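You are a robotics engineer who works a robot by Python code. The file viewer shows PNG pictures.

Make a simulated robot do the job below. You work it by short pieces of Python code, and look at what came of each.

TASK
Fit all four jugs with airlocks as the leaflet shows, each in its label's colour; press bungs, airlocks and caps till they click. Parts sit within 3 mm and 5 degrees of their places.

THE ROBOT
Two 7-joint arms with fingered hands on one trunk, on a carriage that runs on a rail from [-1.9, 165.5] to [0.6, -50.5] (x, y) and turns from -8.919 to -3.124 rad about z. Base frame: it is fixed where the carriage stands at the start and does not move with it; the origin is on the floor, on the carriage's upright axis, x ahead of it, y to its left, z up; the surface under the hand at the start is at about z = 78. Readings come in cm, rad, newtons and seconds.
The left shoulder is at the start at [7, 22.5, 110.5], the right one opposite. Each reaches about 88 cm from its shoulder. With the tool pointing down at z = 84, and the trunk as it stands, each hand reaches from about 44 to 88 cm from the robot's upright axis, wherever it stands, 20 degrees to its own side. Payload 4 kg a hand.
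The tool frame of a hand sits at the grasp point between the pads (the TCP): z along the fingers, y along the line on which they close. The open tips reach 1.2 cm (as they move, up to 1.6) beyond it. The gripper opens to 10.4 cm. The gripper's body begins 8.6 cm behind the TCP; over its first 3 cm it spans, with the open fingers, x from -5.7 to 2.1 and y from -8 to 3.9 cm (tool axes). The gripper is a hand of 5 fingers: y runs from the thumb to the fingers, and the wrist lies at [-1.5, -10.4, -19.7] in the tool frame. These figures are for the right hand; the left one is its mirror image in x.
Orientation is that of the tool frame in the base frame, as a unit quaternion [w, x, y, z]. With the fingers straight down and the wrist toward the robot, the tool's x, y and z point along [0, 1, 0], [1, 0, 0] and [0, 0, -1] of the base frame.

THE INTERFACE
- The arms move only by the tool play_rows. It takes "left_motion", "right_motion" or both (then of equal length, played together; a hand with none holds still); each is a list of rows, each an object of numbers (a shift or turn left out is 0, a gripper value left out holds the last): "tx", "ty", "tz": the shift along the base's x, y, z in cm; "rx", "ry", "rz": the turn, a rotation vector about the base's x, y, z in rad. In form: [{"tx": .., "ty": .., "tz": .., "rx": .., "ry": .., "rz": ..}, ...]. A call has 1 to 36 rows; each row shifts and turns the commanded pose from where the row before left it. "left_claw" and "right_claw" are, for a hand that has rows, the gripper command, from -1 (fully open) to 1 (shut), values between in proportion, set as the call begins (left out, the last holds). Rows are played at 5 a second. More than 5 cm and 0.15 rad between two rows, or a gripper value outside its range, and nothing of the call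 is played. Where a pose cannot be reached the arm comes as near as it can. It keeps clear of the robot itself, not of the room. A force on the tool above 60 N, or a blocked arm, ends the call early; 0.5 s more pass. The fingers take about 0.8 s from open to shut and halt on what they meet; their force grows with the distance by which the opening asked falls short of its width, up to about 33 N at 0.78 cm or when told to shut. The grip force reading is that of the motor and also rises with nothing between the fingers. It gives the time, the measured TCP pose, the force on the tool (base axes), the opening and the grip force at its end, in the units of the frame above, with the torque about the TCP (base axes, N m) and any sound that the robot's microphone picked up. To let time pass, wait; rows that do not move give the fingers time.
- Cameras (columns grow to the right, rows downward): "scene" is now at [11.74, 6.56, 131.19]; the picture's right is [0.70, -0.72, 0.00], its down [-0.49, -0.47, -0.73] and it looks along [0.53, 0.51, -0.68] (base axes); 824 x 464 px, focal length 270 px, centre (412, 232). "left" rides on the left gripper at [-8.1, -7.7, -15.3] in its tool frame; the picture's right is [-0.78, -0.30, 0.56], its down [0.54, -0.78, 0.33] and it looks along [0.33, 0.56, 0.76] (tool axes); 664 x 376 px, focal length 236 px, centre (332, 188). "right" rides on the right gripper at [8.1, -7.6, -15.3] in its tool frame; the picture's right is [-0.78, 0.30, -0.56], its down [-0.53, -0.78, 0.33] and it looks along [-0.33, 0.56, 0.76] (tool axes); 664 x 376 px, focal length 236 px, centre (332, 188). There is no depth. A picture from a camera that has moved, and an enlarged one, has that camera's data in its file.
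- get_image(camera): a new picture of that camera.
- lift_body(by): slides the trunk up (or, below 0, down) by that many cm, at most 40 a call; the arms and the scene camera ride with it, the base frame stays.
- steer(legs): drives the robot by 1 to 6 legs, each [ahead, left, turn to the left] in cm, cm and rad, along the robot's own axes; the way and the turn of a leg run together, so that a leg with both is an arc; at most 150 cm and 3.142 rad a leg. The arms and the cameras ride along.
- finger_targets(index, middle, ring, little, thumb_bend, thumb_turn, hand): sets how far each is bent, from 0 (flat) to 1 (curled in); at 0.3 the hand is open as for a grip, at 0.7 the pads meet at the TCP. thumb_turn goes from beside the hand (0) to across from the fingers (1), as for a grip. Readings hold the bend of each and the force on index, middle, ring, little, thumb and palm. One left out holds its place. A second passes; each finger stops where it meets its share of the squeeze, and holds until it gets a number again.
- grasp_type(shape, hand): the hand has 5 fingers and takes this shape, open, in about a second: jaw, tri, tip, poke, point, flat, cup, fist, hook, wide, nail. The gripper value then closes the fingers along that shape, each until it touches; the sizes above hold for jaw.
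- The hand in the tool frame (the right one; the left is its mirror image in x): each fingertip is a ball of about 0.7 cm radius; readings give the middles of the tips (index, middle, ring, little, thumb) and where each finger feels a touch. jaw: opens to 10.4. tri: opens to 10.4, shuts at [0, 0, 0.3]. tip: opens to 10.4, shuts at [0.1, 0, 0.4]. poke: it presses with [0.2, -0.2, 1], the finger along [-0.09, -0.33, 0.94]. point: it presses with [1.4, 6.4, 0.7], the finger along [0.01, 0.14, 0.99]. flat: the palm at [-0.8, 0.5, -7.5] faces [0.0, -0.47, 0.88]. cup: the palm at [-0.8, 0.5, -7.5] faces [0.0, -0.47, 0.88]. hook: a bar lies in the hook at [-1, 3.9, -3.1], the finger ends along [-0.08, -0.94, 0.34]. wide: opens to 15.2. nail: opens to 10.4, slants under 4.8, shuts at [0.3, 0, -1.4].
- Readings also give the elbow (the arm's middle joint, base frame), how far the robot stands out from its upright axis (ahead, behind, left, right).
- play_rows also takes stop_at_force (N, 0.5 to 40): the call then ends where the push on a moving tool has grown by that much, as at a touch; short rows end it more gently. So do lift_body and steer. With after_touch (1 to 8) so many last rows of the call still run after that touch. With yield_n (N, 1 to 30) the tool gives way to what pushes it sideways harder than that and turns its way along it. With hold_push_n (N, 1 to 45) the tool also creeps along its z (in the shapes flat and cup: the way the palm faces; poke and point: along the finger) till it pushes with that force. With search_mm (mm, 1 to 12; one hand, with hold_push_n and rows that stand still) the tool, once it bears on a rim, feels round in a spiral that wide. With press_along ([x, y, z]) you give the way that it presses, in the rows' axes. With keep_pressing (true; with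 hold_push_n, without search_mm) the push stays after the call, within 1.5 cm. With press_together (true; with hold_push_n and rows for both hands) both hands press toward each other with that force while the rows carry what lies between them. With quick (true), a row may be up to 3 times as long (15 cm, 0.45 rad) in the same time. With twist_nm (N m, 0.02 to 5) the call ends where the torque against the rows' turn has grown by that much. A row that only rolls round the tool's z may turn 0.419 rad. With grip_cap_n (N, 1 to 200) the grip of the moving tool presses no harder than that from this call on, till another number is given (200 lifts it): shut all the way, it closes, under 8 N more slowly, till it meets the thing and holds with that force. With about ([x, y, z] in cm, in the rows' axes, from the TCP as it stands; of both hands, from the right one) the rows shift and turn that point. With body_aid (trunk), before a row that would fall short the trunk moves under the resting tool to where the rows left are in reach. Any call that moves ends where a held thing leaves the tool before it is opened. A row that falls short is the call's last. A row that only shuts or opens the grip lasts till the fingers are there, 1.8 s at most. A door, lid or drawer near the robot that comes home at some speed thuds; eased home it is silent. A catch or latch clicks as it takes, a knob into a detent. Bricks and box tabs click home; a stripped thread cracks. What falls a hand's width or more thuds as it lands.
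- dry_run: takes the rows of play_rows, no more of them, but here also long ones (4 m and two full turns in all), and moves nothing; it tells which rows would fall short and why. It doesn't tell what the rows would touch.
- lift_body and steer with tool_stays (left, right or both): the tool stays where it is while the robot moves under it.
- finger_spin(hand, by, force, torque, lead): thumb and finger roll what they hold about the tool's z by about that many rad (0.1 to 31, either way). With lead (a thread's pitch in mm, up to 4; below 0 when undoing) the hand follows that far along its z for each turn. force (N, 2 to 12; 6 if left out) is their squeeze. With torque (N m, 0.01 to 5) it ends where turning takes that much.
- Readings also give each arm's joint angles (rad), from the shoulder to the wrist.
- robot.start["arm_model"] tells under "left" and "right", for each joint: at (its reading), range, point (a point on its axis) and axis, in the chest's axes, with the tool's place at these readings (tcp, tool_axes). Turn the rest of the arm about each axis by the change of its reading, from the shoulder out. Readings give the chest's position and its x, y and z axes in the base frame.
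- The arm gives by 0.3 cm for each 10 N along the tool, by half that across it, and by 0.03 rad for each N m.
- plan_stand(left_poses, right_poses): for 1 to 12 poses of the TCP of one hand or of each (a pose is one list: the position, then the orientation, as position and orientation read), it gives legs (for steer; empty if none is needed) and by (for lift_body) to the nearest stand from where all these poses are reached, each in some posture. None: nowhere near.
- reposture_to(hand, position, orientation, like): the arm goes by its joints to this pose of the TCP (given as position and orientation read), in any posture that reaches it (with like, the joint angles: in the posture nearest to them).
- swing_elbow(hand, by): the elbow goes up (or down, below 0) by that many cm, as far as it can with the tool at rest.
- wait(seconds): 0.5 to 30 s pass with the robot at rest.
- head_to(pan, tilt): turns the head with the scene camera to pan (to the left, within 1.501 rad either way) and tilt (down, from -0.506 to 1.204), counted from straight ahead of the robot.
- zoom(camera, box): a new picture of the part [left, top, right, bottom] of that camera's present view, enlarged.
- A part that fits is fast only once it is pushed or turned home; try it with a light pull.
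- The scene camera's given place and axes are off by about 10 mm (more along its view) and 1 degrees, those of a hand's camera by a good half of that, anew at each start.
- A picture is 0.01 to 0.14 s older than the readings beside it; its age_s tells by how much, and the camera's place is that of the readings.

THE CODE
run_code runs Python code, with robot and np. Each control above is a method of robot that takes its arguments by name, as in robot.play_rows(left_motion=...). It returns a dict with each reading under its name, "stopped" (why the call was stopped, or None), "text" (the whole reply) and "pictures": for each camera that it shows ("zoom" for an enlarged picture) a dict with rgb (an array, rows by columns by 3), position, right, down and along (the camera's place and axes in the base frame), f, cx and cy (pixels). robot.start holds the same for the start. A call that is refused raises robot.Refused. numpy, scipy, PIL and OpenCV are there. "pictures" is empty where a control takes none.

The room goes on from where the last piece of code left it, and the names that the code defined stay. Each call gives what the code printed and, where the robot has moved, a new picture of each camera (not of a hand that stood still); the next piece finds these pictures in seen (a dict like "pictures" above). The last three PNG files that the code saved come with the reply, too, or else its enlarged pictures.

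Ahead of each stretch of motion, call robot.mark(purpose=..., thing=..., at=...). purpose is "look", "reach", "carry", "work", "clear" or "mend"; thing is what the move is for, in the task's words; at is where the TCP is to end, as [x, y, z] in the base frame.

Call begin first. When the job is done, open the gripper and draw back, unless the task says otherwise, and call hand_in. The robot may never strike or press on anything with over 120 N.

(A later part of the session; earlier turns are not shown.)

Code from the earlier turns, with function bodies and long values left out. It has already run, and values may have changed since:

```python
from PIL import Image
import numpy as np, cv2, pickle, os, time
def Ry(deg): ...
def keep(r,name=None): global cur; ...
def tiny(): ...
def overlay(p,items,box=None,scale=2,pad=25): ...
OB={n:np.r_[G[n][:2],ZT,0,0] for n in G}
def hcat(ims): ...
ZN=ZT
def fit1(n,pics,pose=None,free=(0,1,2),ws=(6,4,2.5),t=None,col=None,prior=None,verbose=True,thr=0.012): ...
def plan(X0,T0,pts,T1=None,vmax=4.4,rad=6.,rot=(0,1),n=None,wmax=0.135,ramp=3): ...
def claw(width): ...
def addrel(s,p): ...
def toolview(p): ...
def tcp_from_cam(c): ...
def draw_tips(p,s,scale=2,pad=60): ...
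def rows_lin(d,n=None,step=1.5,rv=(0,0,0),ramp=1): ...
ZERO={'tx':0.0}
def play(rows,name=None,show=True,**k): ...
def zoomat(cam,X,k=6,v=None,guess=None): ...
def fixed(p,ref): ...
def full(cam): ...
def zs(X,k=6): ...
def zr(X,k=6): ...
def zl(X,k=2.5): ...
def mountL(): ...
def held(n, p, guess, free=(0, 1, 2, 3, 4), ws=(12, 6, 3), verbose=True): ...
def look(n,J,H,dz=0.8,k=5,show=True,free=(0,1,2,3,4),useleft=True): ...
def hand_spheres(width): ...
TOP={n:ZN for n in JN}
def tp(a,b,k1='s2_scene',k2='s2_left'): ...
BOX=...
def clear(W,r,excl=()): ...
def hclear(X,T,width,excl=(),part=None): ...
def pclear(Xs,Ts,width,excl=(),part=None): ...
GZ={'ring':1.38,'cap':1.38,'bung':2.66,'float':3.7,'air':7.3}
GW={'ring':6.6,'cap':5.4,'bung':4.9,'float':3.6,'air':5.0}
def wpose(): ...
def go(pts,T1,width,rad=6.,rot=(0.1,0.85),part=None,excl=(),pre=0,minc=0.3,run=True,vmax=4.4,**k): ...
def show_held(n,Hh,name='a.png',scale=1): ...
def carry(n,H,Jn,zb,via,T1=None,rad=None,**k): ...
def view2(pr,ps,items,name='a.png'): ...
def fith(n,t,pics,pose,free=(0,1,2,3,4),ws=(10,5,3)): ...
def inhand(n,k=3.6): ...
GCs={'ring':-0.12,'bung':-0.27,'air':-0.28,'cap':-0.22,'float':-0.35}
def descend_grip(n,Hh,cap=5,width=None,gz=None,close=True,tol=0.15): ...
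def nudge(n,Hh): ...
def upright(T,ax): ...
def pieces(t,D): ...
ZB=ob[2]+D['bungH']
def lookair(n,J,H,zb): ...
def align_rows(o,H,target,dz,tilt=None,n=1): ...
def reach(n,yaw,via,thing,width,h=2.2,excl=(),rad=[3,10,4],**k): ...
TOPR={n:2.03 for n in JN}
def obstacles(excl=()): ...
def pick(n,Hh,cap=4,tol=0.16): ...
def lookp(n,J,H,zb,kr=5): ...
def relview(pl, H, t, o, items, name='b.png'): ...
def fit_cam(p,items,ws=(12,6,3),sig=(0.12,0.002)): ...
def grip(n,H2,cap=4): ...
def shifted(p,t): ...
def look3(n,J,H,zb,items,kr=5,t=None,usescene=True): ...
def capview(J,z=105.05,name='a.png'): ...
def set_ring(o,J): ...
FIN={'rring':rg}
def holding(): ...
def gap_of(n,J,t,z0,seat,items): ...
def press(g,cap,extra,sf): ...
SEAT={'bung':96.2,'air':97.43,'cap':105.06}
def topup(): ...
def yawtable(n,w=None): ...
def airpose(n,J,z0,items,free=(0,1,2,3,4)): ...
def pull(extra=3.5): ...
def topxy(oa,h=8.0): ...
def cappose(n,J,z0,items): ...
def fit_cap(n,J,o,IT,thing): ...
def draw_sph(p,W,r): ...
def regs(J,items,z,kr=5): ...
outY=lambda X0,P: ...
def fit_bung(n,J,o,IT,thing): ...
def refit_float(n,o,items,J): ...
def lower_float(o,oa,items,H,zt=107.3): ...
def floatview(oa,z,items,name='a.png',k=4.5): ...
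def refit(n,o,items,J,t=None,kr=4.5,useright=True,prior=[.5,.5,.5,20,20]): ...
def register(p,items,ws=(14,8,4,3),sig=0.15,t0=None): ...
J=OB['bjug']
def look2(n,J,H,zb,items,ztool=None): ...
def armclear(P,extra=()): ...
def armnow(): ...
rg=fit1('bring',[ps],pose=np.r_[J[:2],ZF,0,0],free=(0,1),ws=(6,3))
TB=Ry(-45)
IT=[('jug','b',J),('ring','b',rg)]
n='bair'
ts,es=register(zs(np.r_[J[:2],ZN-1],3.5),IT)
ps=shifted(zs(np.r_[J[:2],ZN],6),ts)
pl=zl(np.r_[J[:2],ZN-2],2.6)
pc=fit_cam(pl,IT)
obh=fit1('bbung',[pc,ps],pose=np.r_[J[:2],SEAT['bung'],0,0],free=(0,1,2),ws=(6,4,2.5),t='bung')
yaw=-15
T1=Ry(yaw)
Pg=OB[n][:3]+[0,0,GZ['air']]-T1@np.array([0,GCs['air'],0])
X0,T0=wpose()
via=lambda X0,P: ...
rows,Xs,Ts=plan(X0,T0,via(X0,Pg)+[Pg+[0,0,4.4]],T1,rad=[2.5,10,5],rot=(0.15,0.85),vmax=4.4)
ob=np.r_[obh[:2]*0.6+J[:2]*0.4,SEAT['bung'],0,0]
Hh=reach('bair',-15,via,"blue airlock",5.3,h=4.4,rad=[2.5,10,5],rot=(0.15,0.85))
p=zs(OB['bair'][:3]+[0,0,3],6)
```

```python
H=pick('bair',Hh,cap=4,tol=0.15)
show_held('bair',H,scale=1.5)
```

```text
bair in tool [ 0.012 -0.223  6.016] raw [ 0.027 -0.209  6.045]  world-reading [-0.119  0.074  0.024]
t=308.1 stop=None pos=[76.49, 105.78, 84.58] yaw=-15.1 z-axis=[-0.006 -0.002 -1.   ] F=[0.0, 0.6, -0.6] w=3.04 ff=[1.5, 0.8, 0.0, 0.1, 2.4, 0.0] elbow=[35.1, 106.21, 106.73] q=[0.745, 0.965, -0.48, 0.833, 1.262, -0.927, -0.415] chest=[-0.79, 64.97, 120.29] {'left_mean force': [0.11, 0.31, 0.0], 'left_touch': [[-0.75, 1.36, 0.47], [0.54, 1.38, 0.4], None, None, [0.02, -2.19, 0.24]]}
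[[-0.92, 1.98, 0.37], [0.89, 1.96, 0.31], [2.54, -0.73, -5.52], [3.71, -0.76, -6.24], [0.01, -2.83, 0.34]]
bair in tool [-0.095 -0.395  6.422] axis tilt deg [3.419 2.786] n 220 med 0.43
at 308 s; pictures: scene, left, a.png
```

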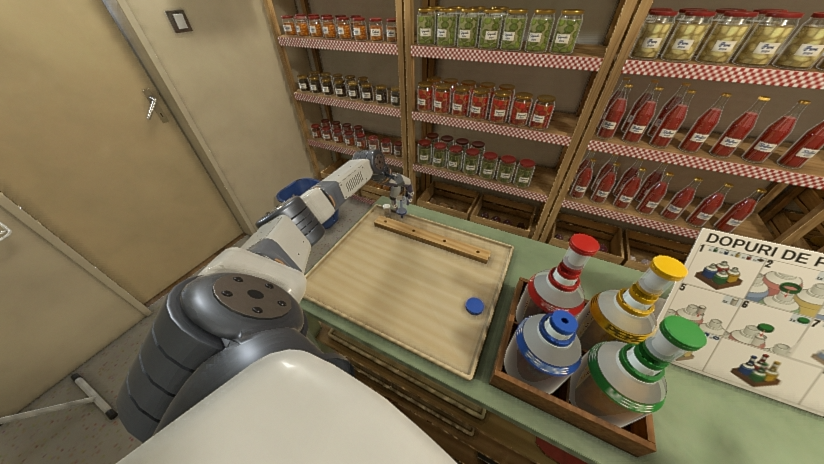

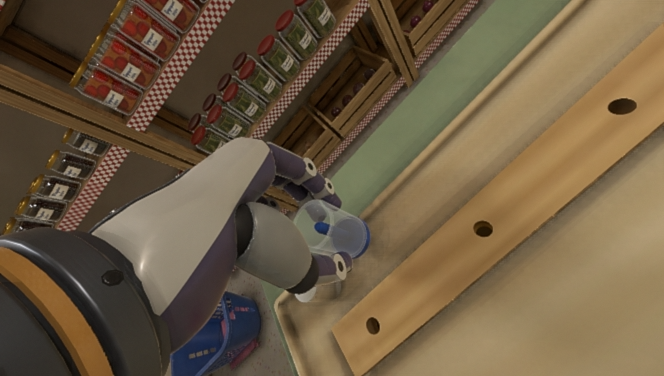

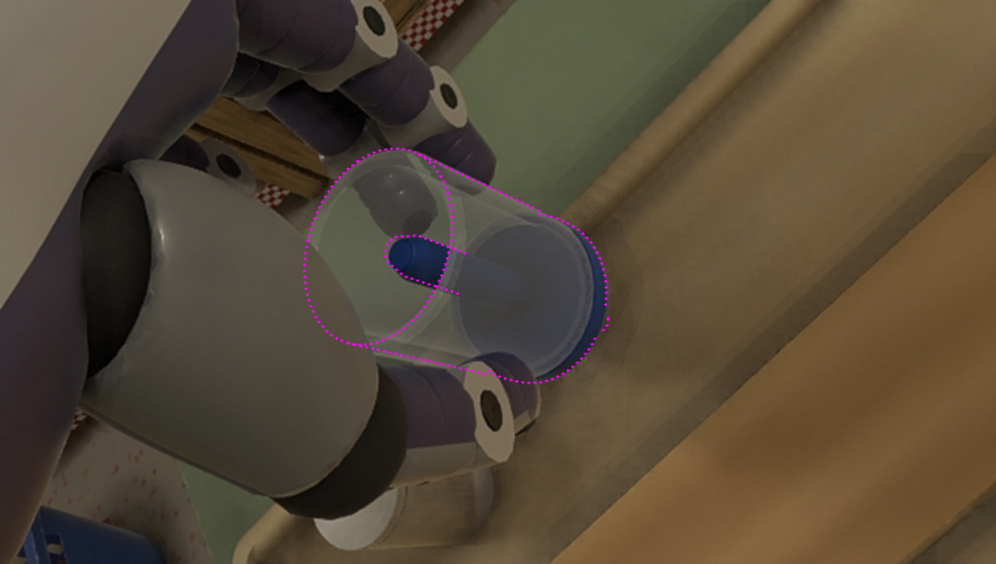

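```python
X,T=wpose()
ps=zs(OB['bair'][:3]+[0,0,4],6);pl=zl(OB['bair'][:3]+[0,0,4.5],2.6)
oa=fit1('bair',[ps],pose=OB['bair'],free=(0,1,3,4),ws=(8,4,2.5),prior=[2,2,2,10,10])
H3=held('bair',pl,(np.array([0,-0.22,6.02]),[0,0]),ws=(6,4,2.5))
Image.fromarray(hcat([overlay(ps,[('air',oa)],box=[260,80,560,400],scale=2),overlay(H3['view'],[('air',H3['o'])],box=[150,40,500,330],scale=2.2)])).save('a.png')
```

```text
bair [ 75.674 105.674  78.559] tilt [-2.836  3.344] n [147] med 0.26
bair in tool [-0.025 -0.336  6.061] axis tilt deg [ 0.543 -0.243] n 230 med 0.23
at 308 s; pictures: a.png
```

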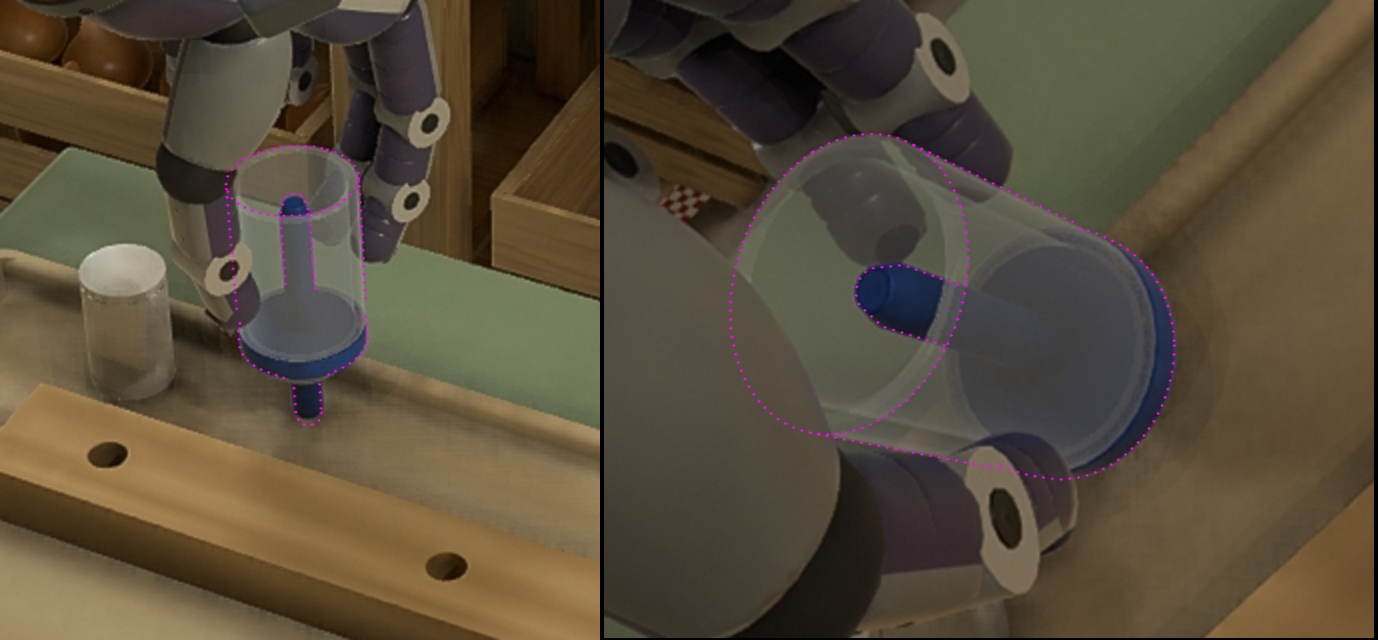

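```python
H=H3;n='bair'
robot.mark(purpose="carry",thing="blue airlock",at=[43.8,55.3,106.0])
via=lambda X0,t:[X0+[0,0,8],np.r_[48,69,109.5],t+[0,0,2.5]]
T1=upright(TB,H['ax'])
X0,T0=wpose();tgt=np.r_[J[:2],ZB+0.9]-T1@H['pos']
rows,Xs,Ts=plan(X0,T0,via(X0,tgt)+[tgt],T1,rad=[4,10,2.5],rot=(0.12,0.8),vmax=4.4)
for X,T in zip(Xs,Ts): print(np.round(X,1),hclear(X,T,3.6,[n],('air',H['pos'])))
r=carry(n,H,'bjug',ZB+0.9,via,T1=T1,excl=[n],rot=(0.12,0.8))
IT=[('jug','b',J),('ring','b',rg),('bhead','b',ob)]
```

```text
[ 76.4 105.8  84.6] (0.8085254034601348, 'rimF/33')
[ 76.4 105.8  85.8] (0.8424132548125673, 'rimF/33')
[ 76.4 105.8  88.3] (2.70068561702913, 'rimF/33')
[ 75.8 105.1  91.9] (5.862696459767062, 'rack/37')
[ 73.6 102.2  94.2] (7.432411269785907, 'rack/37')
[71.  98.9 95.8] (8.892894437412476, 'rack/33')
[68.5 95.6 97.3] (10.3965498734167, 'rack/33')
[66.  92.4 98.8] (12.023816592482808, 'rack/32')
[ 63.5  89.1 100.3] (14.047516387049281, 'rack/32')
[ 61.   85.8 101.8] (16.341015234421324, 'rack/32')
[ 58.4  82.6 103.3] (18.80712544681817, 'rack/32')
[ 55.9  79.3 104.8] (17.256356912793684, 'rjugtop/3')
[ 53.4  76.  106.3] (13.938477724336556, 'rjugtop/3')
[ 51.   72.6 107.6] (11.165319546340664, 'rjugtop/3')
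[ 48.8  68.9 108.6] (8.851467131335804, 'rjugtop/1')
[ 46.9  65.  109. ] (7.284561538617157, 'rjugtop/1')
[ 45.5  60.8 108.9] (5.211975244119613, 'bjugtop/34')
[ 44.4  57.2 108.7] (3.496404606358394, 'bjugtop/34')
[ 43.8  55.4 107.3] (2.112547855316106, 'bjugtop/34')
[ 43.8  55.2 106. ] (0.8741883110783106, 'bjugtop/34')
rows 19 clearance (0.81, 'rimF/33', 0) every row is in reach
t=312.3 stop=None pos=[43.74, 55.09, 105.96] yaw=-45.0 z-axis=[ 0.009  0.01  -1.   ] F=[-0.3, -0.4, -1.1] w=2.82 ff=[3.1, 1.5, 0.1, 0.0, 4.4, 0.0] elbow=[44.25, 90.8, 110.88] q=[1.215, 0.527, -1.011, 2.225, 0.958, -1.716, 0.93] chest=[-0.73, 65.01, 120.52] {'left_touch': [[-0.83, 1.47, 0.39], [0.69, 1.32, 0.48], None, None, [-0.12, -2.14, 0.26]]}
at 312 s; pictures: scene, left
```

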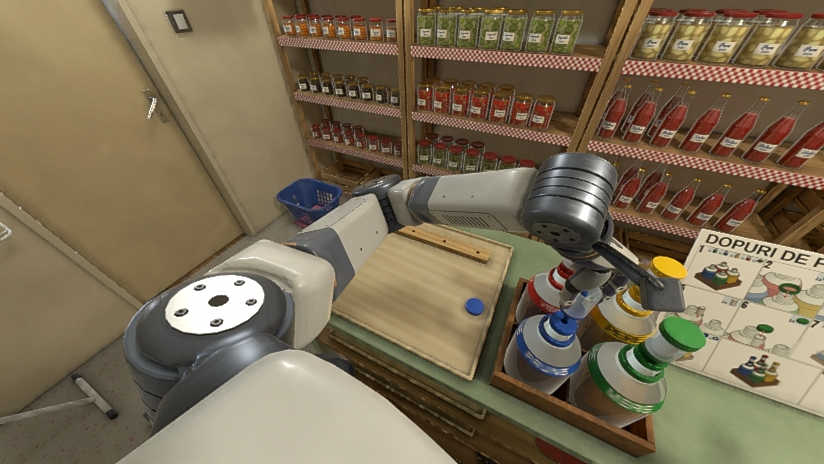

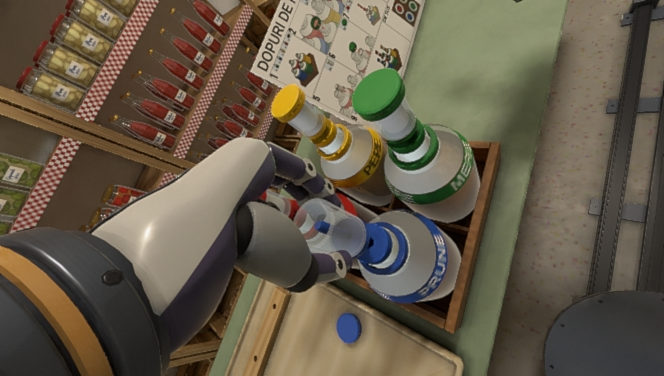

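```python
o,H=look2(n,J,H,ZB,IT)
print(o[:3]-np.r_[ob[:2],ZB],np.degrees(o[3:]))
p=zs(np.r_[J[:2],ZB+2],6);pr=zr(np.r_[J[:2],ZB+2],4)
Image.fromarray(hcat([p['rgb'],pr['rgb']])).save('b.png')
```

```text
reg scene [0.153 0.045 0.07 ] 0.42
bair in tool [ 0.111 -0.179  6.091] axis tilt deg [-0.619 -0.666] n 219 med 0.23
left cam corr [-0.124 -0.08  -0.065] [-0.043 -0.054 -0.023] med 0.49 424
bair [43.542 55.568 99.899] tilt [ 0.586 -1.239] n [220, 222] med 0.38
two cams [0.024 0.062 0.824] left only [0.104 0.049 0.778] [ 0.448 -1.473] left+arm z [0.079 0.048 0.824]
[0.071 0.074 0.812] [ 0.517 -1.356]
at 312 s; pictures: a.png, b.png
```

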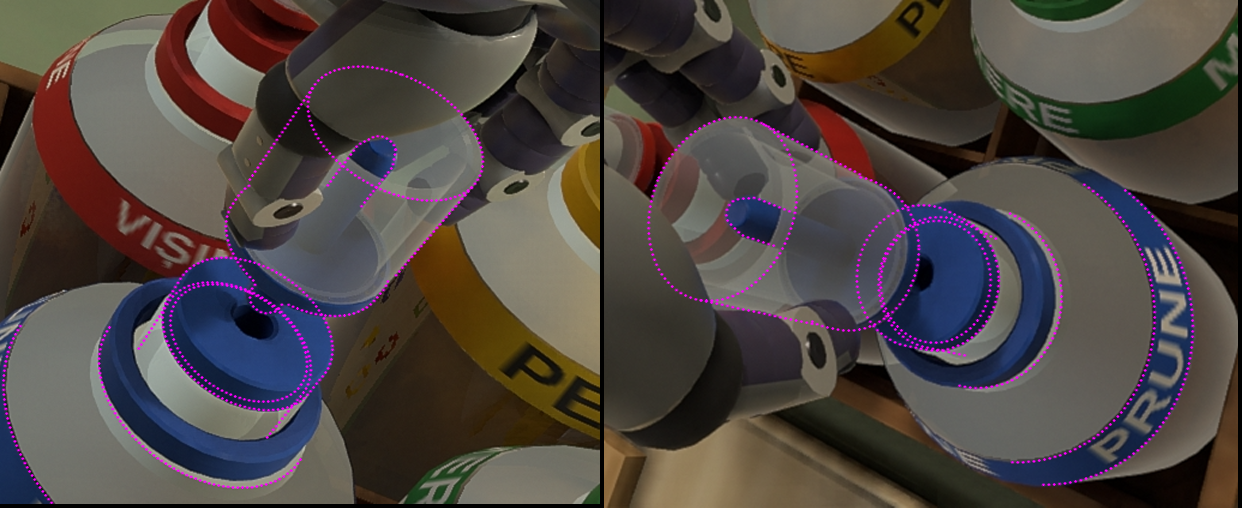

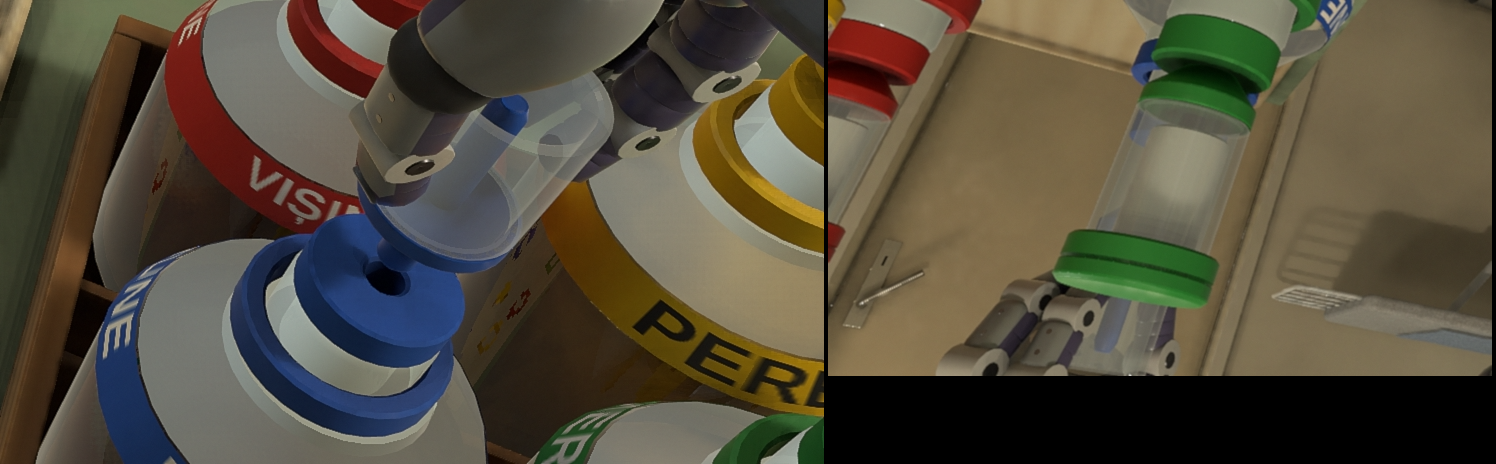

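```python
robot.mark(purpose="work",thing="blue airlock",at=[43.7,55.2,103.4])
z0=cur['left_position'][2];h=o[2]-ZB;h1=h-0.4
r=play(align_rows(o,H,ob[:2]+[-0.03,0],-h1,tilt=o[3:5]*0.8)+rows_lin([0,0,-(h-h1+1.0)],4,ramp=0),stop_at_force=3)
o,H=look2(n,J,H,SEAT['air'],IT)
print(o[:3]-np.r_[ob[:2],SEAT['air']],np.degrees(o[3:]))
```

```text
t=313.7 stop=None pos=[43.83, 55.06, 104.22] yaw=-45.0 z-axis=[-0.008  0.003 -1.   ] F=[-0.2, 0.0, 0.4] w=2.82 ff=[3.3, 1.5, 0.0, 0.0, 4.3, 0.0] elbow=[44.22, 91.63, 109.91] q=[1.169, 0.546, -1.023, 2.229, 0.929, -1.677, 0.923] chest=[-0.75, 64.98, 120.52] {'left_touch': [[-0.81, 1.55, 0.41], [0.71, 1.47, 0.42], None, None, [-0.17, -2.14, 0.25]]}
reg scene [0.149 0.006 0.036] 0.44
bair in tool [ 0.033 -0.149  6.112] axis tilt deg [ 0.31  -0.823] n 221 med 0.2
left cam corr [-0.124  0.092 -0.093] [ 0.01  -0.063  0.008] med 0.46 428
bair [43.569 55.465 98.083] tilt [-0.787 -0.033] n [224, 210] med 0.35
two cams [ 0.052 -0.041  0.653] left only [ 0.073 -0.029  0.618] [-0.722  0.059] left+arm z [ 0.029 -0.03   0.7  ]
[ 0.065 -0.016  0.656] [-0.755  0.013]
at 314 s; pictures: scene, left, a.png
```

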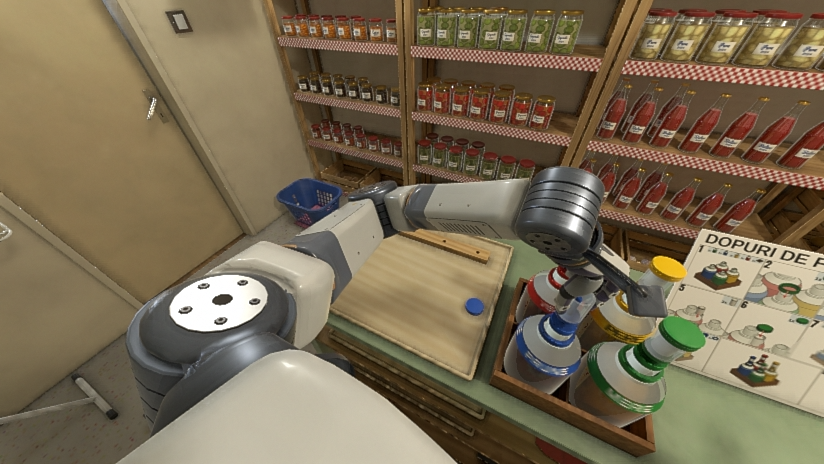

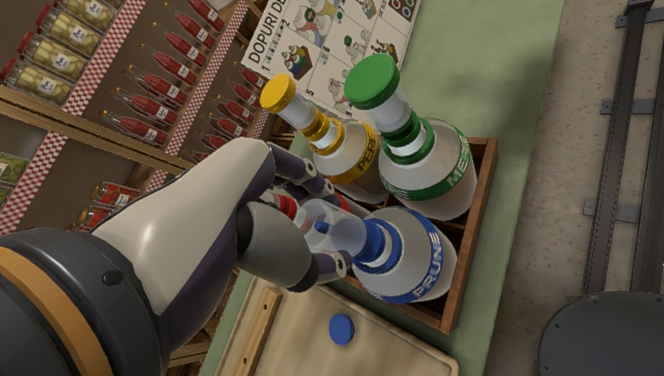

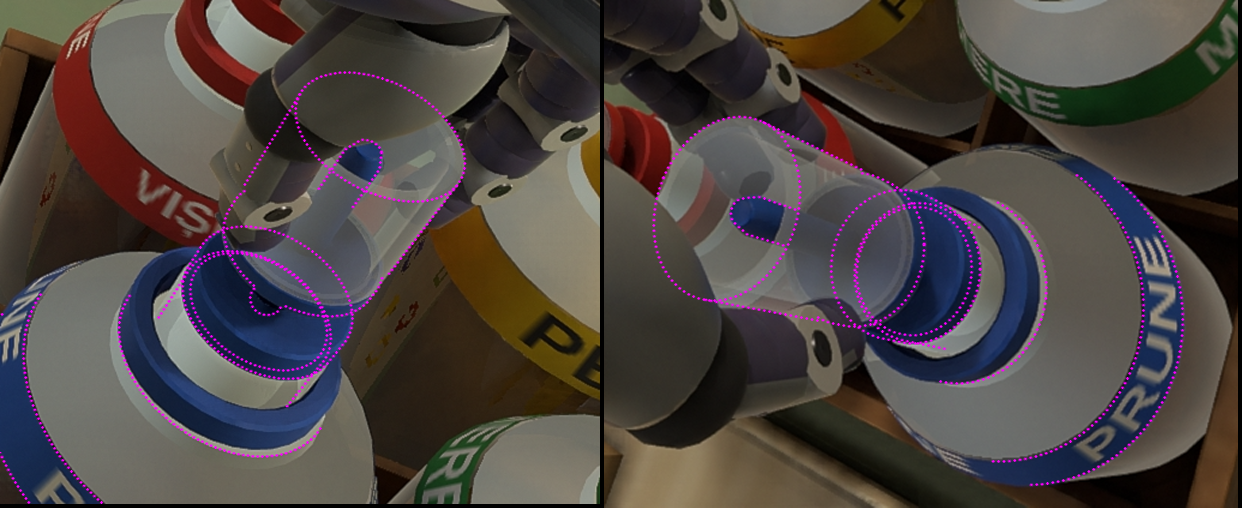

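```python
r=press(o[2]-SEAT['air'],16,0.95,18)
o,H=look2(n,J,H,SEAT['air'],IT)
print(o[:3]-np.r_[ob[:2],SEAT['air']],np.degrees(o[3:]))
if r.get('heard')=='snap':
    r=pull();ok=topup();print(ok,cur['left_mean force'])
    o,H=look2(n,J,H,SEAT['air'],IT)
    print(o[:3]-np.r_[ob[:2],SEAT['air']],np.degrees(o[3:]))
```

```text
t=315.7 stop=None pos=[43.81, 55.08, 103.27] yaw=-45.1 z-axis=[-0.002 -0.005 -1.   ] F=[-0.4, -0.1, 12.9] w=2.66 ff=[9.9, 6.8, 0.0, 0.0, 17.3, 0.0] elbow=[43.96, 91.86, 109.12] q=[1.145, 0.553, -1.037, 2.232, 0.895, -1.653, 0.92] chest=[-0.78, 65.15, 120.6] {'left_mean force': [-0.91, 0.25, 12.66], 'left_touch': [[-0.74, 1.48, 0.46], [0.66, 1.31, 0.43], None, None, [0.01, -2.09, 0.3]], 'heard': 'snap'}
reg scene [0.082 0.023 0.044] 0.46
bair in tool [ 0.115 -0.251  5.964] axis tilt deg [-0.474  0.43 ] n 220 med 0.24
left cam corr [ 0.015  0.082 -0.132] [-0.006 -0.11   0.007] med 0.43 439
bair [43.577 55.461 97.248] tilt [ 0.277 -0.002] n [220, 194] med 0.33
two cams [ 0.059 -0.044 -0.182] left only [ 0.069 -0.033 -0.186] [0.344 0.014] left+arm z [ 0.116 -0.032 -0.273]
[ 0.089 -0.02  -0.205] [0.311 0.006]
t=316.9 stop=None pos=[43.71, 55.05, 103.41] yaw=-45.1 z-axis=[-0.01   0.002 -1.   ] F=[-1.2, -0.3, -7.2] w=2.54 ff=[9.0, 5.6, 0.0, 0.0, 14.8, 0.1] elbow=[43.75, 91.88, 109.42] q=[1.154, 0.548, -1.031, 2.229, 0.911, -1.667, 0.92] chest=[-0.71, 65.14, 120.56] {'left_mean force': [-0.48, -0.42, -6.9], 'left_touch': [[-0.79, 1.53, 0.42], [0.7, 1.39, 0.38], None, None, [0.05, -2.12, 0.28]]}
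True [-0.48, -0.42, -6.9]
reg scene [0.158 0.014 0.057] 0.46
bair in tool [ 0.088 -0.175  6.184] axis tilt deg [-0.409 -0.259] n 223 med 0.27
left cam corr [-0.19   0.006 -0.14 ] [-0.036 -0.034 -0.006] med 0.44 429
bair [43.585 55.461 97.251] tilt [ 0.231 -0.06 ] n [226, 211] med 0.37
two cams [ 0.068 -0.045 -0.179] left only [ 0.11  -0.037 -0.259] [0.284 0.042] left+arm z [-0.035 -0.04   0.018]
[ 0.066 -0.023 -0.15 ] [ 0.258 -0.009]
at 317 s; pictures: scene, left, a.png
```

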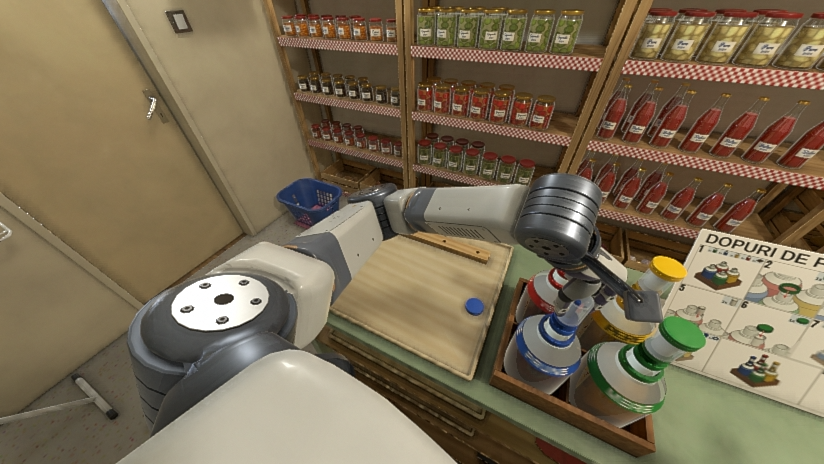

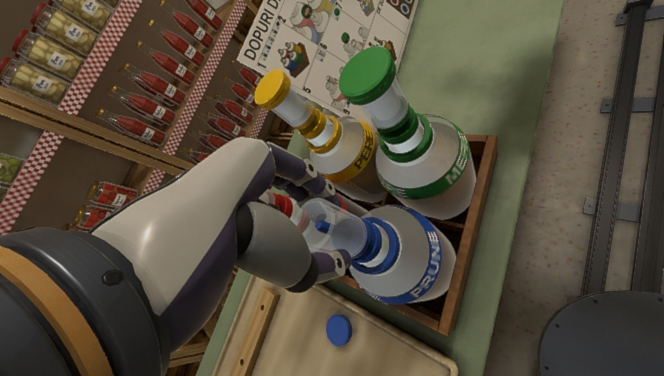

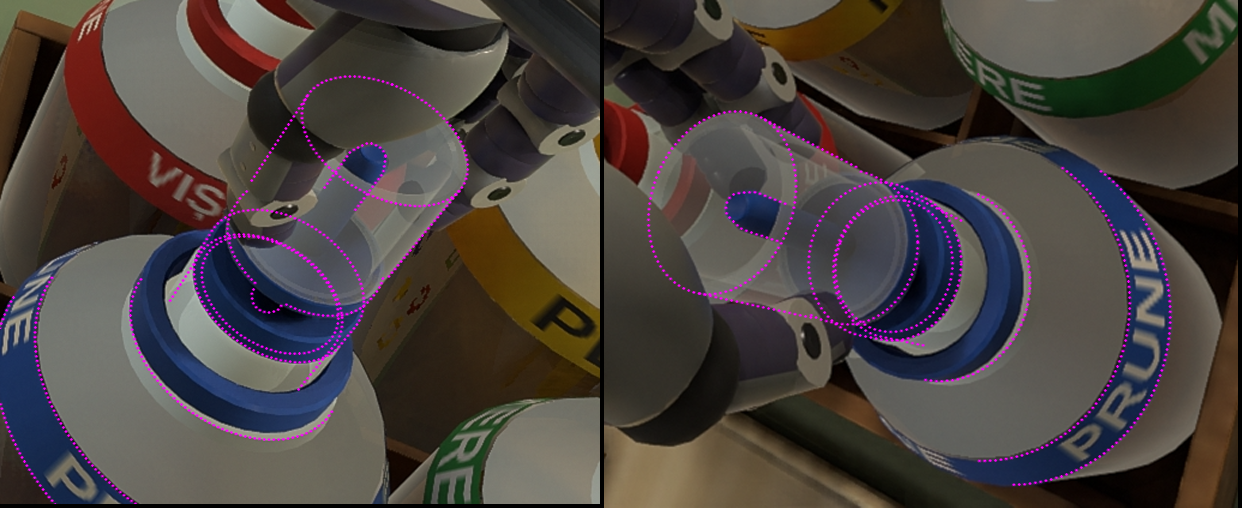

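```python
robot.mark(purpose="clear",thing="blue airlock",at=[43.7,55.05,103.4])
r=play([ZERO],left_claw=claw(5.3))
ts,es=register(zs(np.r_[J[:2],ZN],3.5),IT);ps=shifted(zs(np.r_[J[:2],ZN+4],5),ts)
pl=zl(np.r_[J[:2],ZN+1],2.6);pc=fit_cam(pl,IT)
oa=fit1('bair',[pc,ps],pose=np.r_[ob[:2],97.28,0,0],free=(0,1,2,3,4),ws=(6,4,2.5),prior=[2,2,2,30,30])
print(oa[:3]-np.r_[ob[:2],SEAT['air']],topxy(oa))
Image.fromarray(hcat([overlay(ps,[('air',oa)],box=[160,20,660,440],scale=1.2),overlay(pc,[('air',oa)],box=[130,0,600,376],scale=1.35)])).save('a.png')
FIN['bair']=oa;TOP['bjug']=105.9;TOPR['bjug']=1.9
yawtable('f3');print(BOX);print({k:np.round(v,3) for k,v in FIN.items()})
```

```text
t=319.2 stop=None pos=[43.73, 55.04, 103.37] yaw=-45.1 z-axis=[-0.01   0.002 -1.   ] F=[-0.7, -0.6, 0.3] w=5.37 ff=[0.0, 0.0, 0.1, 0.1, 0.1, 0.0] elbow=[43.75, 91.88, 109.42] q=[1.152, 0.548, -1.033, 2.227, 0.909, -1.665, 0.918] chest=[-0.75, 65.15, 120.57] {'left_mean force': [0.02, -0.12, -0.49]}
left cam corr [-0.174  0.004 -0.156] [-0.014 -0.01  -0.007] med 0.44 428
bair [43.573 55.479 97.257] tilt [ 0.316 -0.081] n [238, 191] med 0.32
[ 0.069 -0.008 -0.173] [43.562 55.435]
f3 [(-105, 1.0, 'rack/0'), (-90, 1.5, 'rack/0'), (-75, 1.5, 'rimF/6'), (-60, 1.5, 'rimF/6'), (-45, 1.1, 'rack/12'), (-30, 0.6, 'rack/12'), (-15, 0.5, 'rack/12'), (0, 0.5, 'rack/12'), (15, 0.5, 'rack/12'), (30, 0.6, 'rack/12'), (45, 0.8, 'rack/12'), (60, 1.1, 'rack/12')]
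[('rack', 67.5, 72.3, 72.3, 112.5, 78, 80.8), ('rimN', 34.4, 35.7, 66, 118, 78, 79.8), ('rimF', 77.2, 78.5, 66, 118, 78, 79.8), ('rimL', 34.4, 78.5, 117.3, 118.4, 78, 79.8), ('rimR', 34.4, 78.5, 66.1, 67.3, 78, 79.8), ('crate', 37, 63.4, 35.3, 63, 78, 84.5), ('leaflet', 59, 75, -10, 34.5, 78, 106), ('rhand', 28, 50, 0, 28, 94, 114)]
{'rring': array([56.096, 55.648, 95.   ,  0.   ,  0.   ]), 'rbung': array([56.078, 55.656, 96.255,  0.   ,  0.   ]), 'rair': array([56.123, 55.647, 97.347, -0.001, -0.006]), 'yring': array([56.257, 43.092, 95.   ,  0.   ,  0.   ]), 'ybung': array([56.237, 43.048, 96.239,  0.   ,  0.   ]), 'yair': array([56.243, 43.032, 97.424, -0.001, -0.001]), 'bring': array([43.578, 55.616, 95.   ,  0.   ,  0.   ]), 'bbung': array([43.504, 55.487, 96.2  ,  0.   ,  0.   ]), 'bair': array([43.573, 55.479, 97.257,  0.006, -0.001])}
at 319 s; pictures: scene, left, a.png
```

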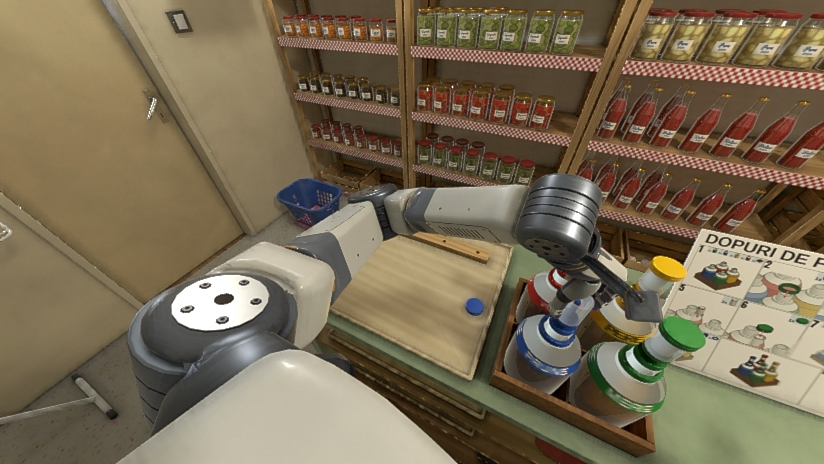

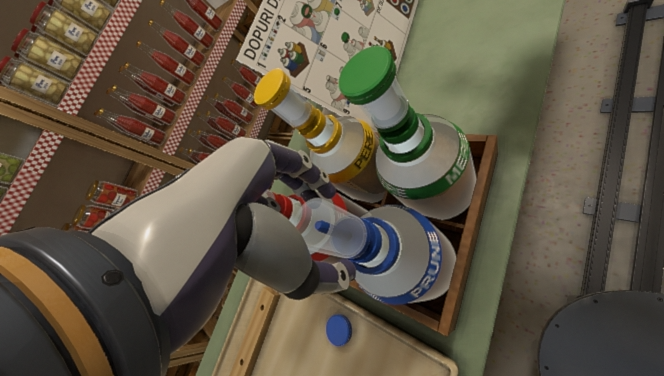

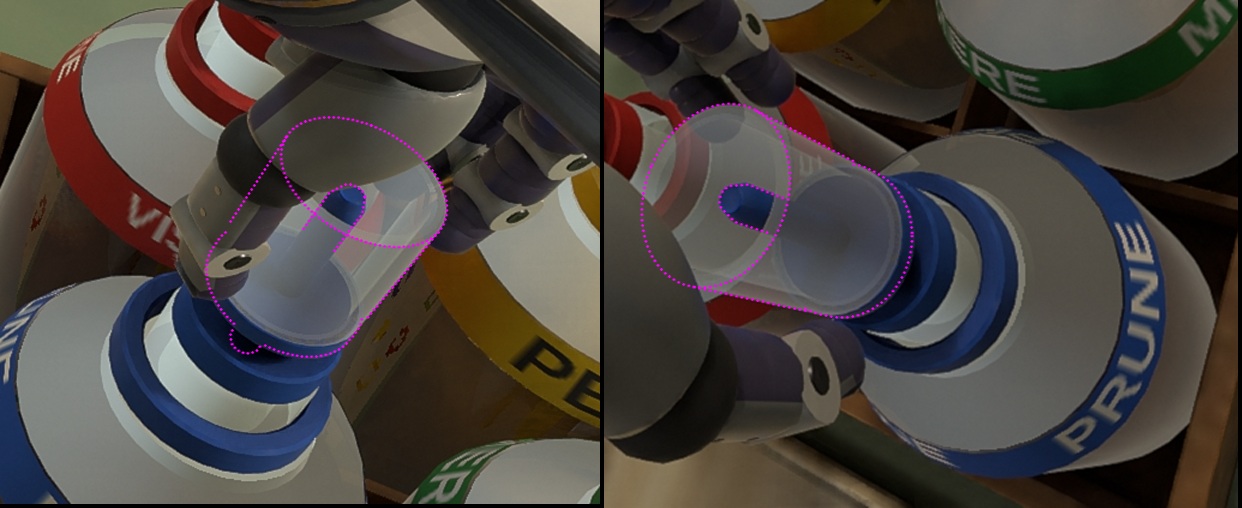

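```python
n='f3'
for yaw in (-30,-40,-45,-55):
    t='float';T1=Ry(yaw);Pg=OB[n][:3]+[0,0,GZ[t]]-T1@np.array([0,GCs[t],0]);X0,T0=wpose()
    via=lambda X0,P:[np.r_[X0[:2],110.5],np.r_[48,69,110],P+[0,0,10]]
    rows,Xs,Ts=plan(X0,T0,via(X0,Pg)+[Pg+[0,0,2.2],Pg],T1,rad=[2.5,10,5,1],rot=(0.2,0.85),vmax=4.4)
    print(yaw,robot.dry_run(left_motion=rows)['text'][:400],pclear(Xs,Ts,5.3,(),None))
print(GW,GCs)
tiny()
```

```text
-30 left hand would fall short: row 22 (row 22: joint 4 at its end (1 is at the shoulder); short by 1.3 cm and 0.0 rad; the last pose is in reach with the trunk moved by -5.0 cm; with body_aid the robot looks for a place from which the rows are in reach)
left fingertips at the last pose, as now bent (base frame): [[78.1, 109.3, 82.5], [78.9, 110.7, 82.5], [76.2, 114.1, 88.6], [76.7, 115.3, 89.1], [72. (0.31, 'bjugtop/12', 0)
-40 left hand would fall short: row 19, 20, 21 (row 19: the arm is stretched; short by 0.7 cm and 0.0 rad; the last pose is in reach with the trunk moved by -15.0 cm; with body_aid the robot looks for a place from which the rows are in reach)
left fingertips at the last pose, as now bent (base frame): [[77.6, 108.9, 82.5], [78.7, 110.2, 82.5], [76.7, 114.0, 88.6], [77.3, 115.0, 89.1], [72.8, 113.9, 82 (0.31, 'bjugtop/12', 0)
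-45 left hand would fall short: row 19, 20, 21 (row 19: the arm is stretched; short by 2.0 cm and 0.0 rad; no clear posture reaches the last pose from here; it does with the tool turned by [0.367, -0.367, 0.0] rad about the base axes; with body_aid the robot looks for a place from which the rows are in reach)
left fingertips at the last pose, as now bent (base frame): [[77.3, 108.7, 82.5], [78.5, 109. (0.31, 'bjugtop/12', 0)
-55 left hand would fall short: row 18, 19, 20, 21 (row 18: the arm is stretched; short by 0.4 cm and 0.0 rad; no clear posture reaches the last pose from here; with body_aid the robot looks for a place from which the rows are in reach)
left fingertips at the last pose, as now bent (base frame): [[76.7, 108.4, 82.5], [78.1, 109.4, 82.5], [77.1, 113.6, 88.6], [78.0, 114.4, 89.1], [73.4, 114.5, 82.6]] (0.31, 'bjugtop/12', 0)
{'ring': 6.6, 'cap': 5.4, 'bung': 4.9, 'float': 3.8, 'air': 5.2} {'ring': -0.12, 'bung': -0.2, 'air': -0.2, 'cap': -0.1, 'float': -0.08}
at 319 s; pictures: scene, t.png
```

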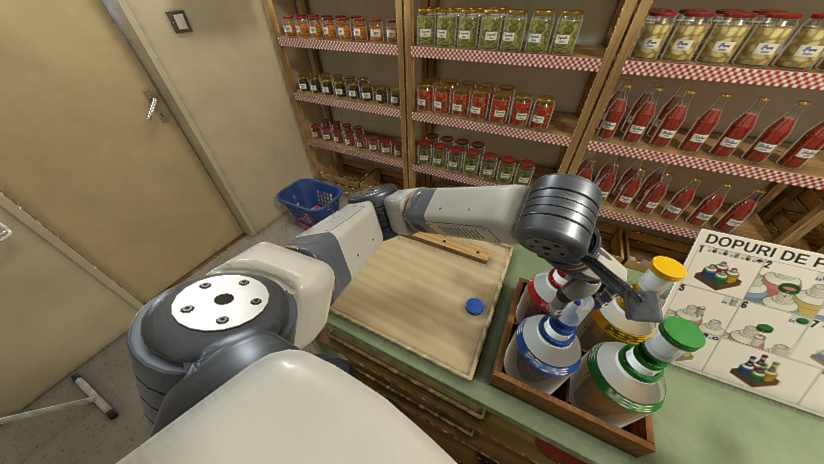

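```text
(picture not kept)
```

```python
for yaw in (-22,-15,-10,-5,0):
    t='float';T1=Ry(yaw);Pg=OB[n][:3]+[0,0,GZ[t]]-T1@np.array([0,GCs[t],0]);X0,T0=wpose()
    rows,Xs,Ts=plan(X0,T0,via(X0,Pg)+[Pg+[0,0,2.2],Pg+[0.4,0.4,-0.3]],T1,rad=[2.5,10,5,1],rot=(0.2,0.85),vmax=4.4)
    print(yaw,robot.dry_run(left_motion=rows)['text'][:400],hclear(Pg,T1,3.8,[n]))
print(np.round(hand_spheres(3.8),2))
rows,Xs,Ts=plan(X0,T0,via(X0,Pg)+[Pg+[0,0,2.2]],Ry(-10),rad=[2.5,10,5],rot=(0.2,0.85),vmax=4.4)
for X,T in zip(Xs,Ts): print(np.round(X,1),hclear(X,T,5.3))
tiny()
```

```text
-22 every row is in reach
left fingertips at the last pose, as now bent (base frame): [[78.8, 110.0, 82.1], [79.4, 111.6, 82.1], [76.3, 114.6, 88.3], [76.6, 115.8, 88.8], [72.7, 113.4, 82.3]] (0.5414010929752917, 'rack/12')
-15 every row is in reach
left fingertips at the last pose, as now bent (base frame): [[79.0, 110.4, 82.2], [79.4, 112.0, 82.2], [76.0, 114.6, 88.3], [76.1, 115.8, 88.8], [72.5, 113.0, 82.3]] (0.5118827894447637, 'rack/12')
-10 every row is in reach
left fingertips at the last pose, as now bent (base frame): [[79.1, 110.7, 82.2], [79.4, 112.4, 82.2], [75.8, 114.6, 88.3], [75.8, 115.9, 88.8], [72.5, 112.7, 82.3]] (0.50207578205235, 'rack/12')
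-5 every row is in reach
left fingertips at the last pose, as now bent (base frame): [[79.3, 111.0, 82.2], [79.4, 112.7, 82.2], [75.6, 114.6, 88.3], [75.5, 115.8, 88.8], [72.4, 112.4, 82.3]] (0.4969787160706376, 'rack/12')
0 every row is in reach
left fingertips at the last pose, as now bent (base frame): [[79.3, 111.4, 82.1], [79.3, 113.1, 82.1], [75.3, 114.7, 88.3], [75.1, 115.9, 88.8], [72.4, 112.2, 82.3]] (0.4954139371104922, 'rack/12')
[[ -0.9    2.6    0.45   0.85]
 [ -0.9    3.6   -1.2    0.95]
 [ -0.9    4.    -2.4    0.95]
 [ -0.9    4.4   -3.6    1.1 ]
 [ -0.9    3.55  -6.     1.1 ]
 [ -0.9    2.7   -8.3    1.4 ]
 [  0.9    2.6    0.45   0.85]
 [  0.9    3.6   -1.2    0.95]
 [  0.9    4.    -2.4    0.95]
 [  0.9    4.4   -3.6    1.1 ]
 [  0.9    3.55  -6.     1.1 ]
 [  0.9    2.7   -8.3    1.4 ]
 [  0.    -2.75   0.35   0.95]
 [  0.    -3.75  -1.5    1.1 ]
 [  0.    -4.05  -3.2    1.1 ]
 [  0.    -4.47  -5.     1.3 ]
 [  0.    -4.3   -7.5    1.9 ]
 [  2.55  -0.75  -5.8    0.9 ]
 [  3.65  -0.8   -6.4    0.9 ]
 [  2.7    0.8   -5.     1.2 ]
 [  4.2    0.8   -5.5    1.2 ]
 [  2.7    2.6   -6.     1.2 ]
 [  4.4    2.4   -7.     1.2 ]
 [ -0.2    0.    -9.5    2.3 ]
 [  3.6    0.    -9.5    2.3 ]
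 [ -0.2   -3.5  -11.5    2.5 ]
 [  3.6   -3.5  -11.5    2.5 ]
 [  1.5   -6.8  -15.     4.2 ]
 [  1.5  -10.4  -19.7    5.2 ]
 [ -8.3   -8.2  -16.     2.5 ]
 [ -4.5   -8.   -16.     1.3 ]]
[ 43.6  55.1 103.4] (0.30908031870584884, 'bjugtop/12')
[ 43.6  55.1 104.6] (0.30908031870584884, 'bjugtop/12')
[ 43.6  55.1 107.1] (0.5975330659930629, 'bjugtop/12')
[ 44.   56.4 110.3] (3.225919710551153, 'bjugtop/0')
[ 45.3  60.5 110.3] (3.641776231590295, 'bjugtop/0')
[ 46.7  64.7 110. ] (6.187346379808058, 'bjugtop/0')
[ 48.4  68.6 109.4] (8.367707893512408, 'rjugtop/1')
[ 50.4  72.4 108.4] (10.815381108517109, 'rjugtop/1')
[ 52.5  76.  107.1] (13.82440550039422, 'rjugtop/3')
[ 54.7  79.5 105.7] (17.266182811733614, 'rjugtop/3')
[ 57.   83.  104.3] (21.12098943866267, 'rjugtop/3')
[ 59.2  86.5 102.8] (21.28362452006438, 'rack/6')
[ 61.4  90.  101.4] (19.482786346508263, 'rack/6')
[ 63.7  93.5 100. ] (17.89146021511753, 'rack/6')
[65.9 96.9 98.6] (16.4657351984467, 'rack/6')
[ 68.1 100.4  97.2] (15.044321686752165, 'rack/6')
[ 70.3 103.9  95.7] (13.288095553960805, 'f3/6')
[ 72.6 107.4  94.3] (10.662941936669858, 'f3/6')
[ 74.5 110.5  92. ] (8.165027705047107, 'f3/6')
[ 75.2 111.6  88.5] (4.968615418424083, 'f3/12')
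[ 75.3 111.6  86. ] (2.740439819099553, 'f3/12')
[ 75.3 111.6  84.8] (1.8127114110882825, 'f3/12')
at 319 s; pictures: scene, t.png
```

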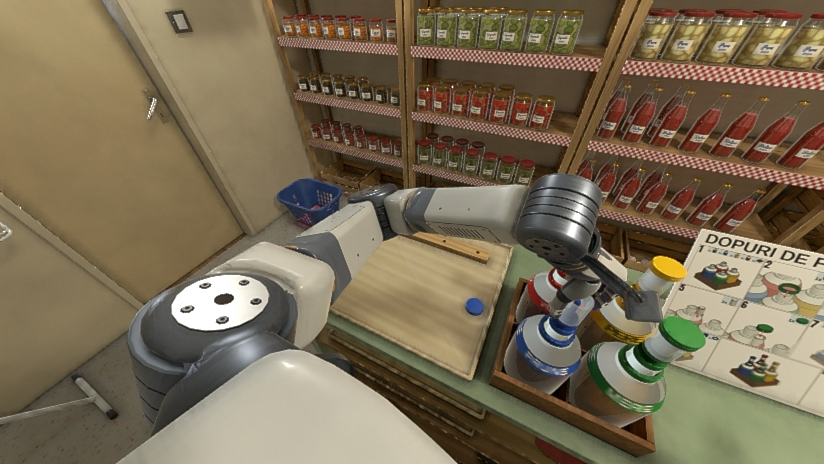

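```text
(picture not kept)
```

```python
via=lambda X0,P:[np.r_[X0[0]-0.1,X0[1]+0.4,111],np.r_[48,69,110],P+[0,0,10]]
Hh=reach('f3',-12,via,"white float for the blue jug",5.3,rad=[2.5,10,5],rot=(0.2,0.85),minc=0.25)
show_held('f3',Hh,scale=1.5)
```

```text
rows 21 clearance (0.31, 'bjugtop/12', 0) every row is in reach
t=323.9 stop=None pos=[75.61, 111.78, 84.96] yaw=-12.0 z-axis=[-0.    -0.003 -1.   ] F=[0.4, 0.7, -0.3] w=5.37 ff=[0.0, 0.1, 0.1, 0.0, 0.0, 0.0] elbow=[34.65, 107.42, 109.34] q=[0.815, 1.042, -0.642, 0.696, 1.47, -0.869, -0.527] chest=[-0.71, 65.18, 120.69] 
f3 in tool [-0.208 -0.327  6.506] raw [-0.156 -0.276  6.633]  world-reading [-0.057 -0.014  0.104]
at 324 s; pictures: scene, left, a.png
```

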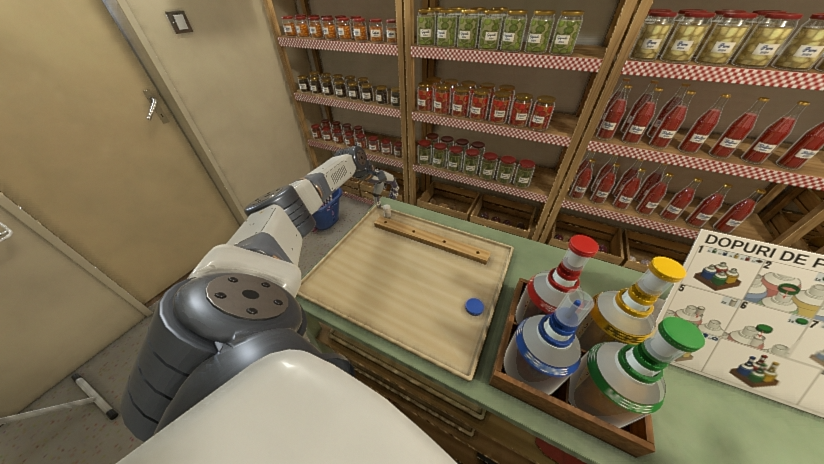

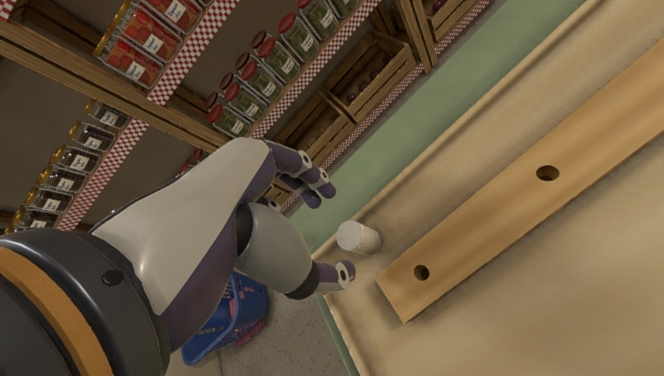

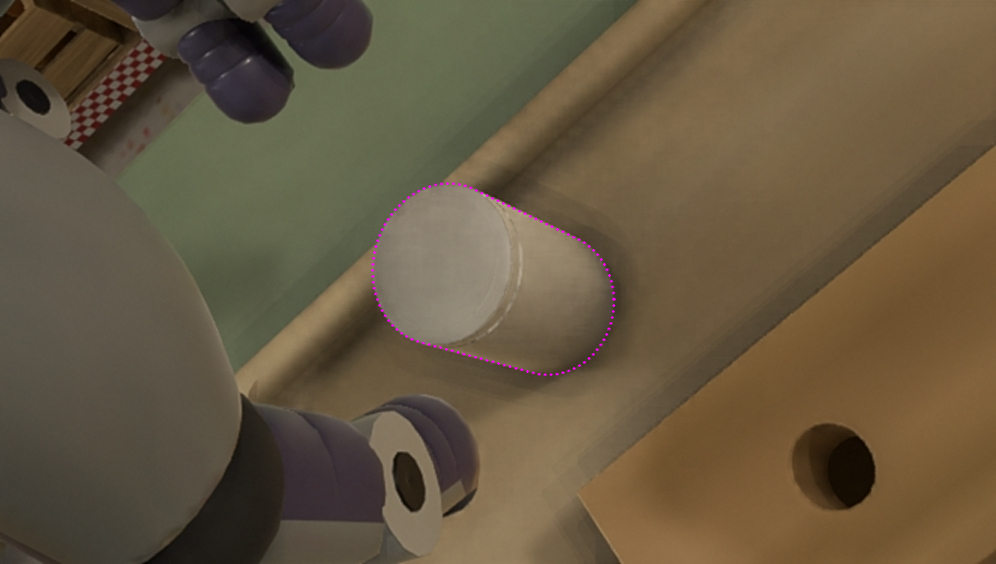

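```python
H=pick('f3',Hh,cap=4,tol=0.2)
show_held('f3',H,scale=1.5)
```

```text
f3 in tool [ 0.15  -0.003  4.111] raw [0.192 0.038 4.197]  world-reading [-0.059  0.006  0.07 ]
t=326.6 stop=None pos=[75.21, 111.47, 82.59] yaw=-12.0 z-axis=[ 0.  0. -1.] F=[0.3, -1.1, 0.1] w=1.8 ff=[2.4, 1.8, 0.1, 0.1, 3.9, 0.0] elbow=[35.03, 107.44, 108.49] q=[0.798, 1.031, -0.695, 0.677, 1.529, -0.815, -0.55] chest=[-0.75, 65.17, 120.54] {'left_mean force': [-0.06, 0.14, 0.08], 'left_touch': [[-0.61, 1.18, 0.31], [0.56, 1.09, 0.29], None, None, [-0.12, -1.22, 0.24]]}
[[-0.88, 1.65, 0.44], [0.91, 1.66, 0.33], [2.52, -0.66, -6.05], [3.63, -0.81, -6.59], [-0.06, -1.66, 0.34]]
f3 in tool [0.171 0.088 4.041] axis tilt deg [-2.364 -0.137] n 120 med 0.14
at 327 s; pictures: scene, left, a.png
```

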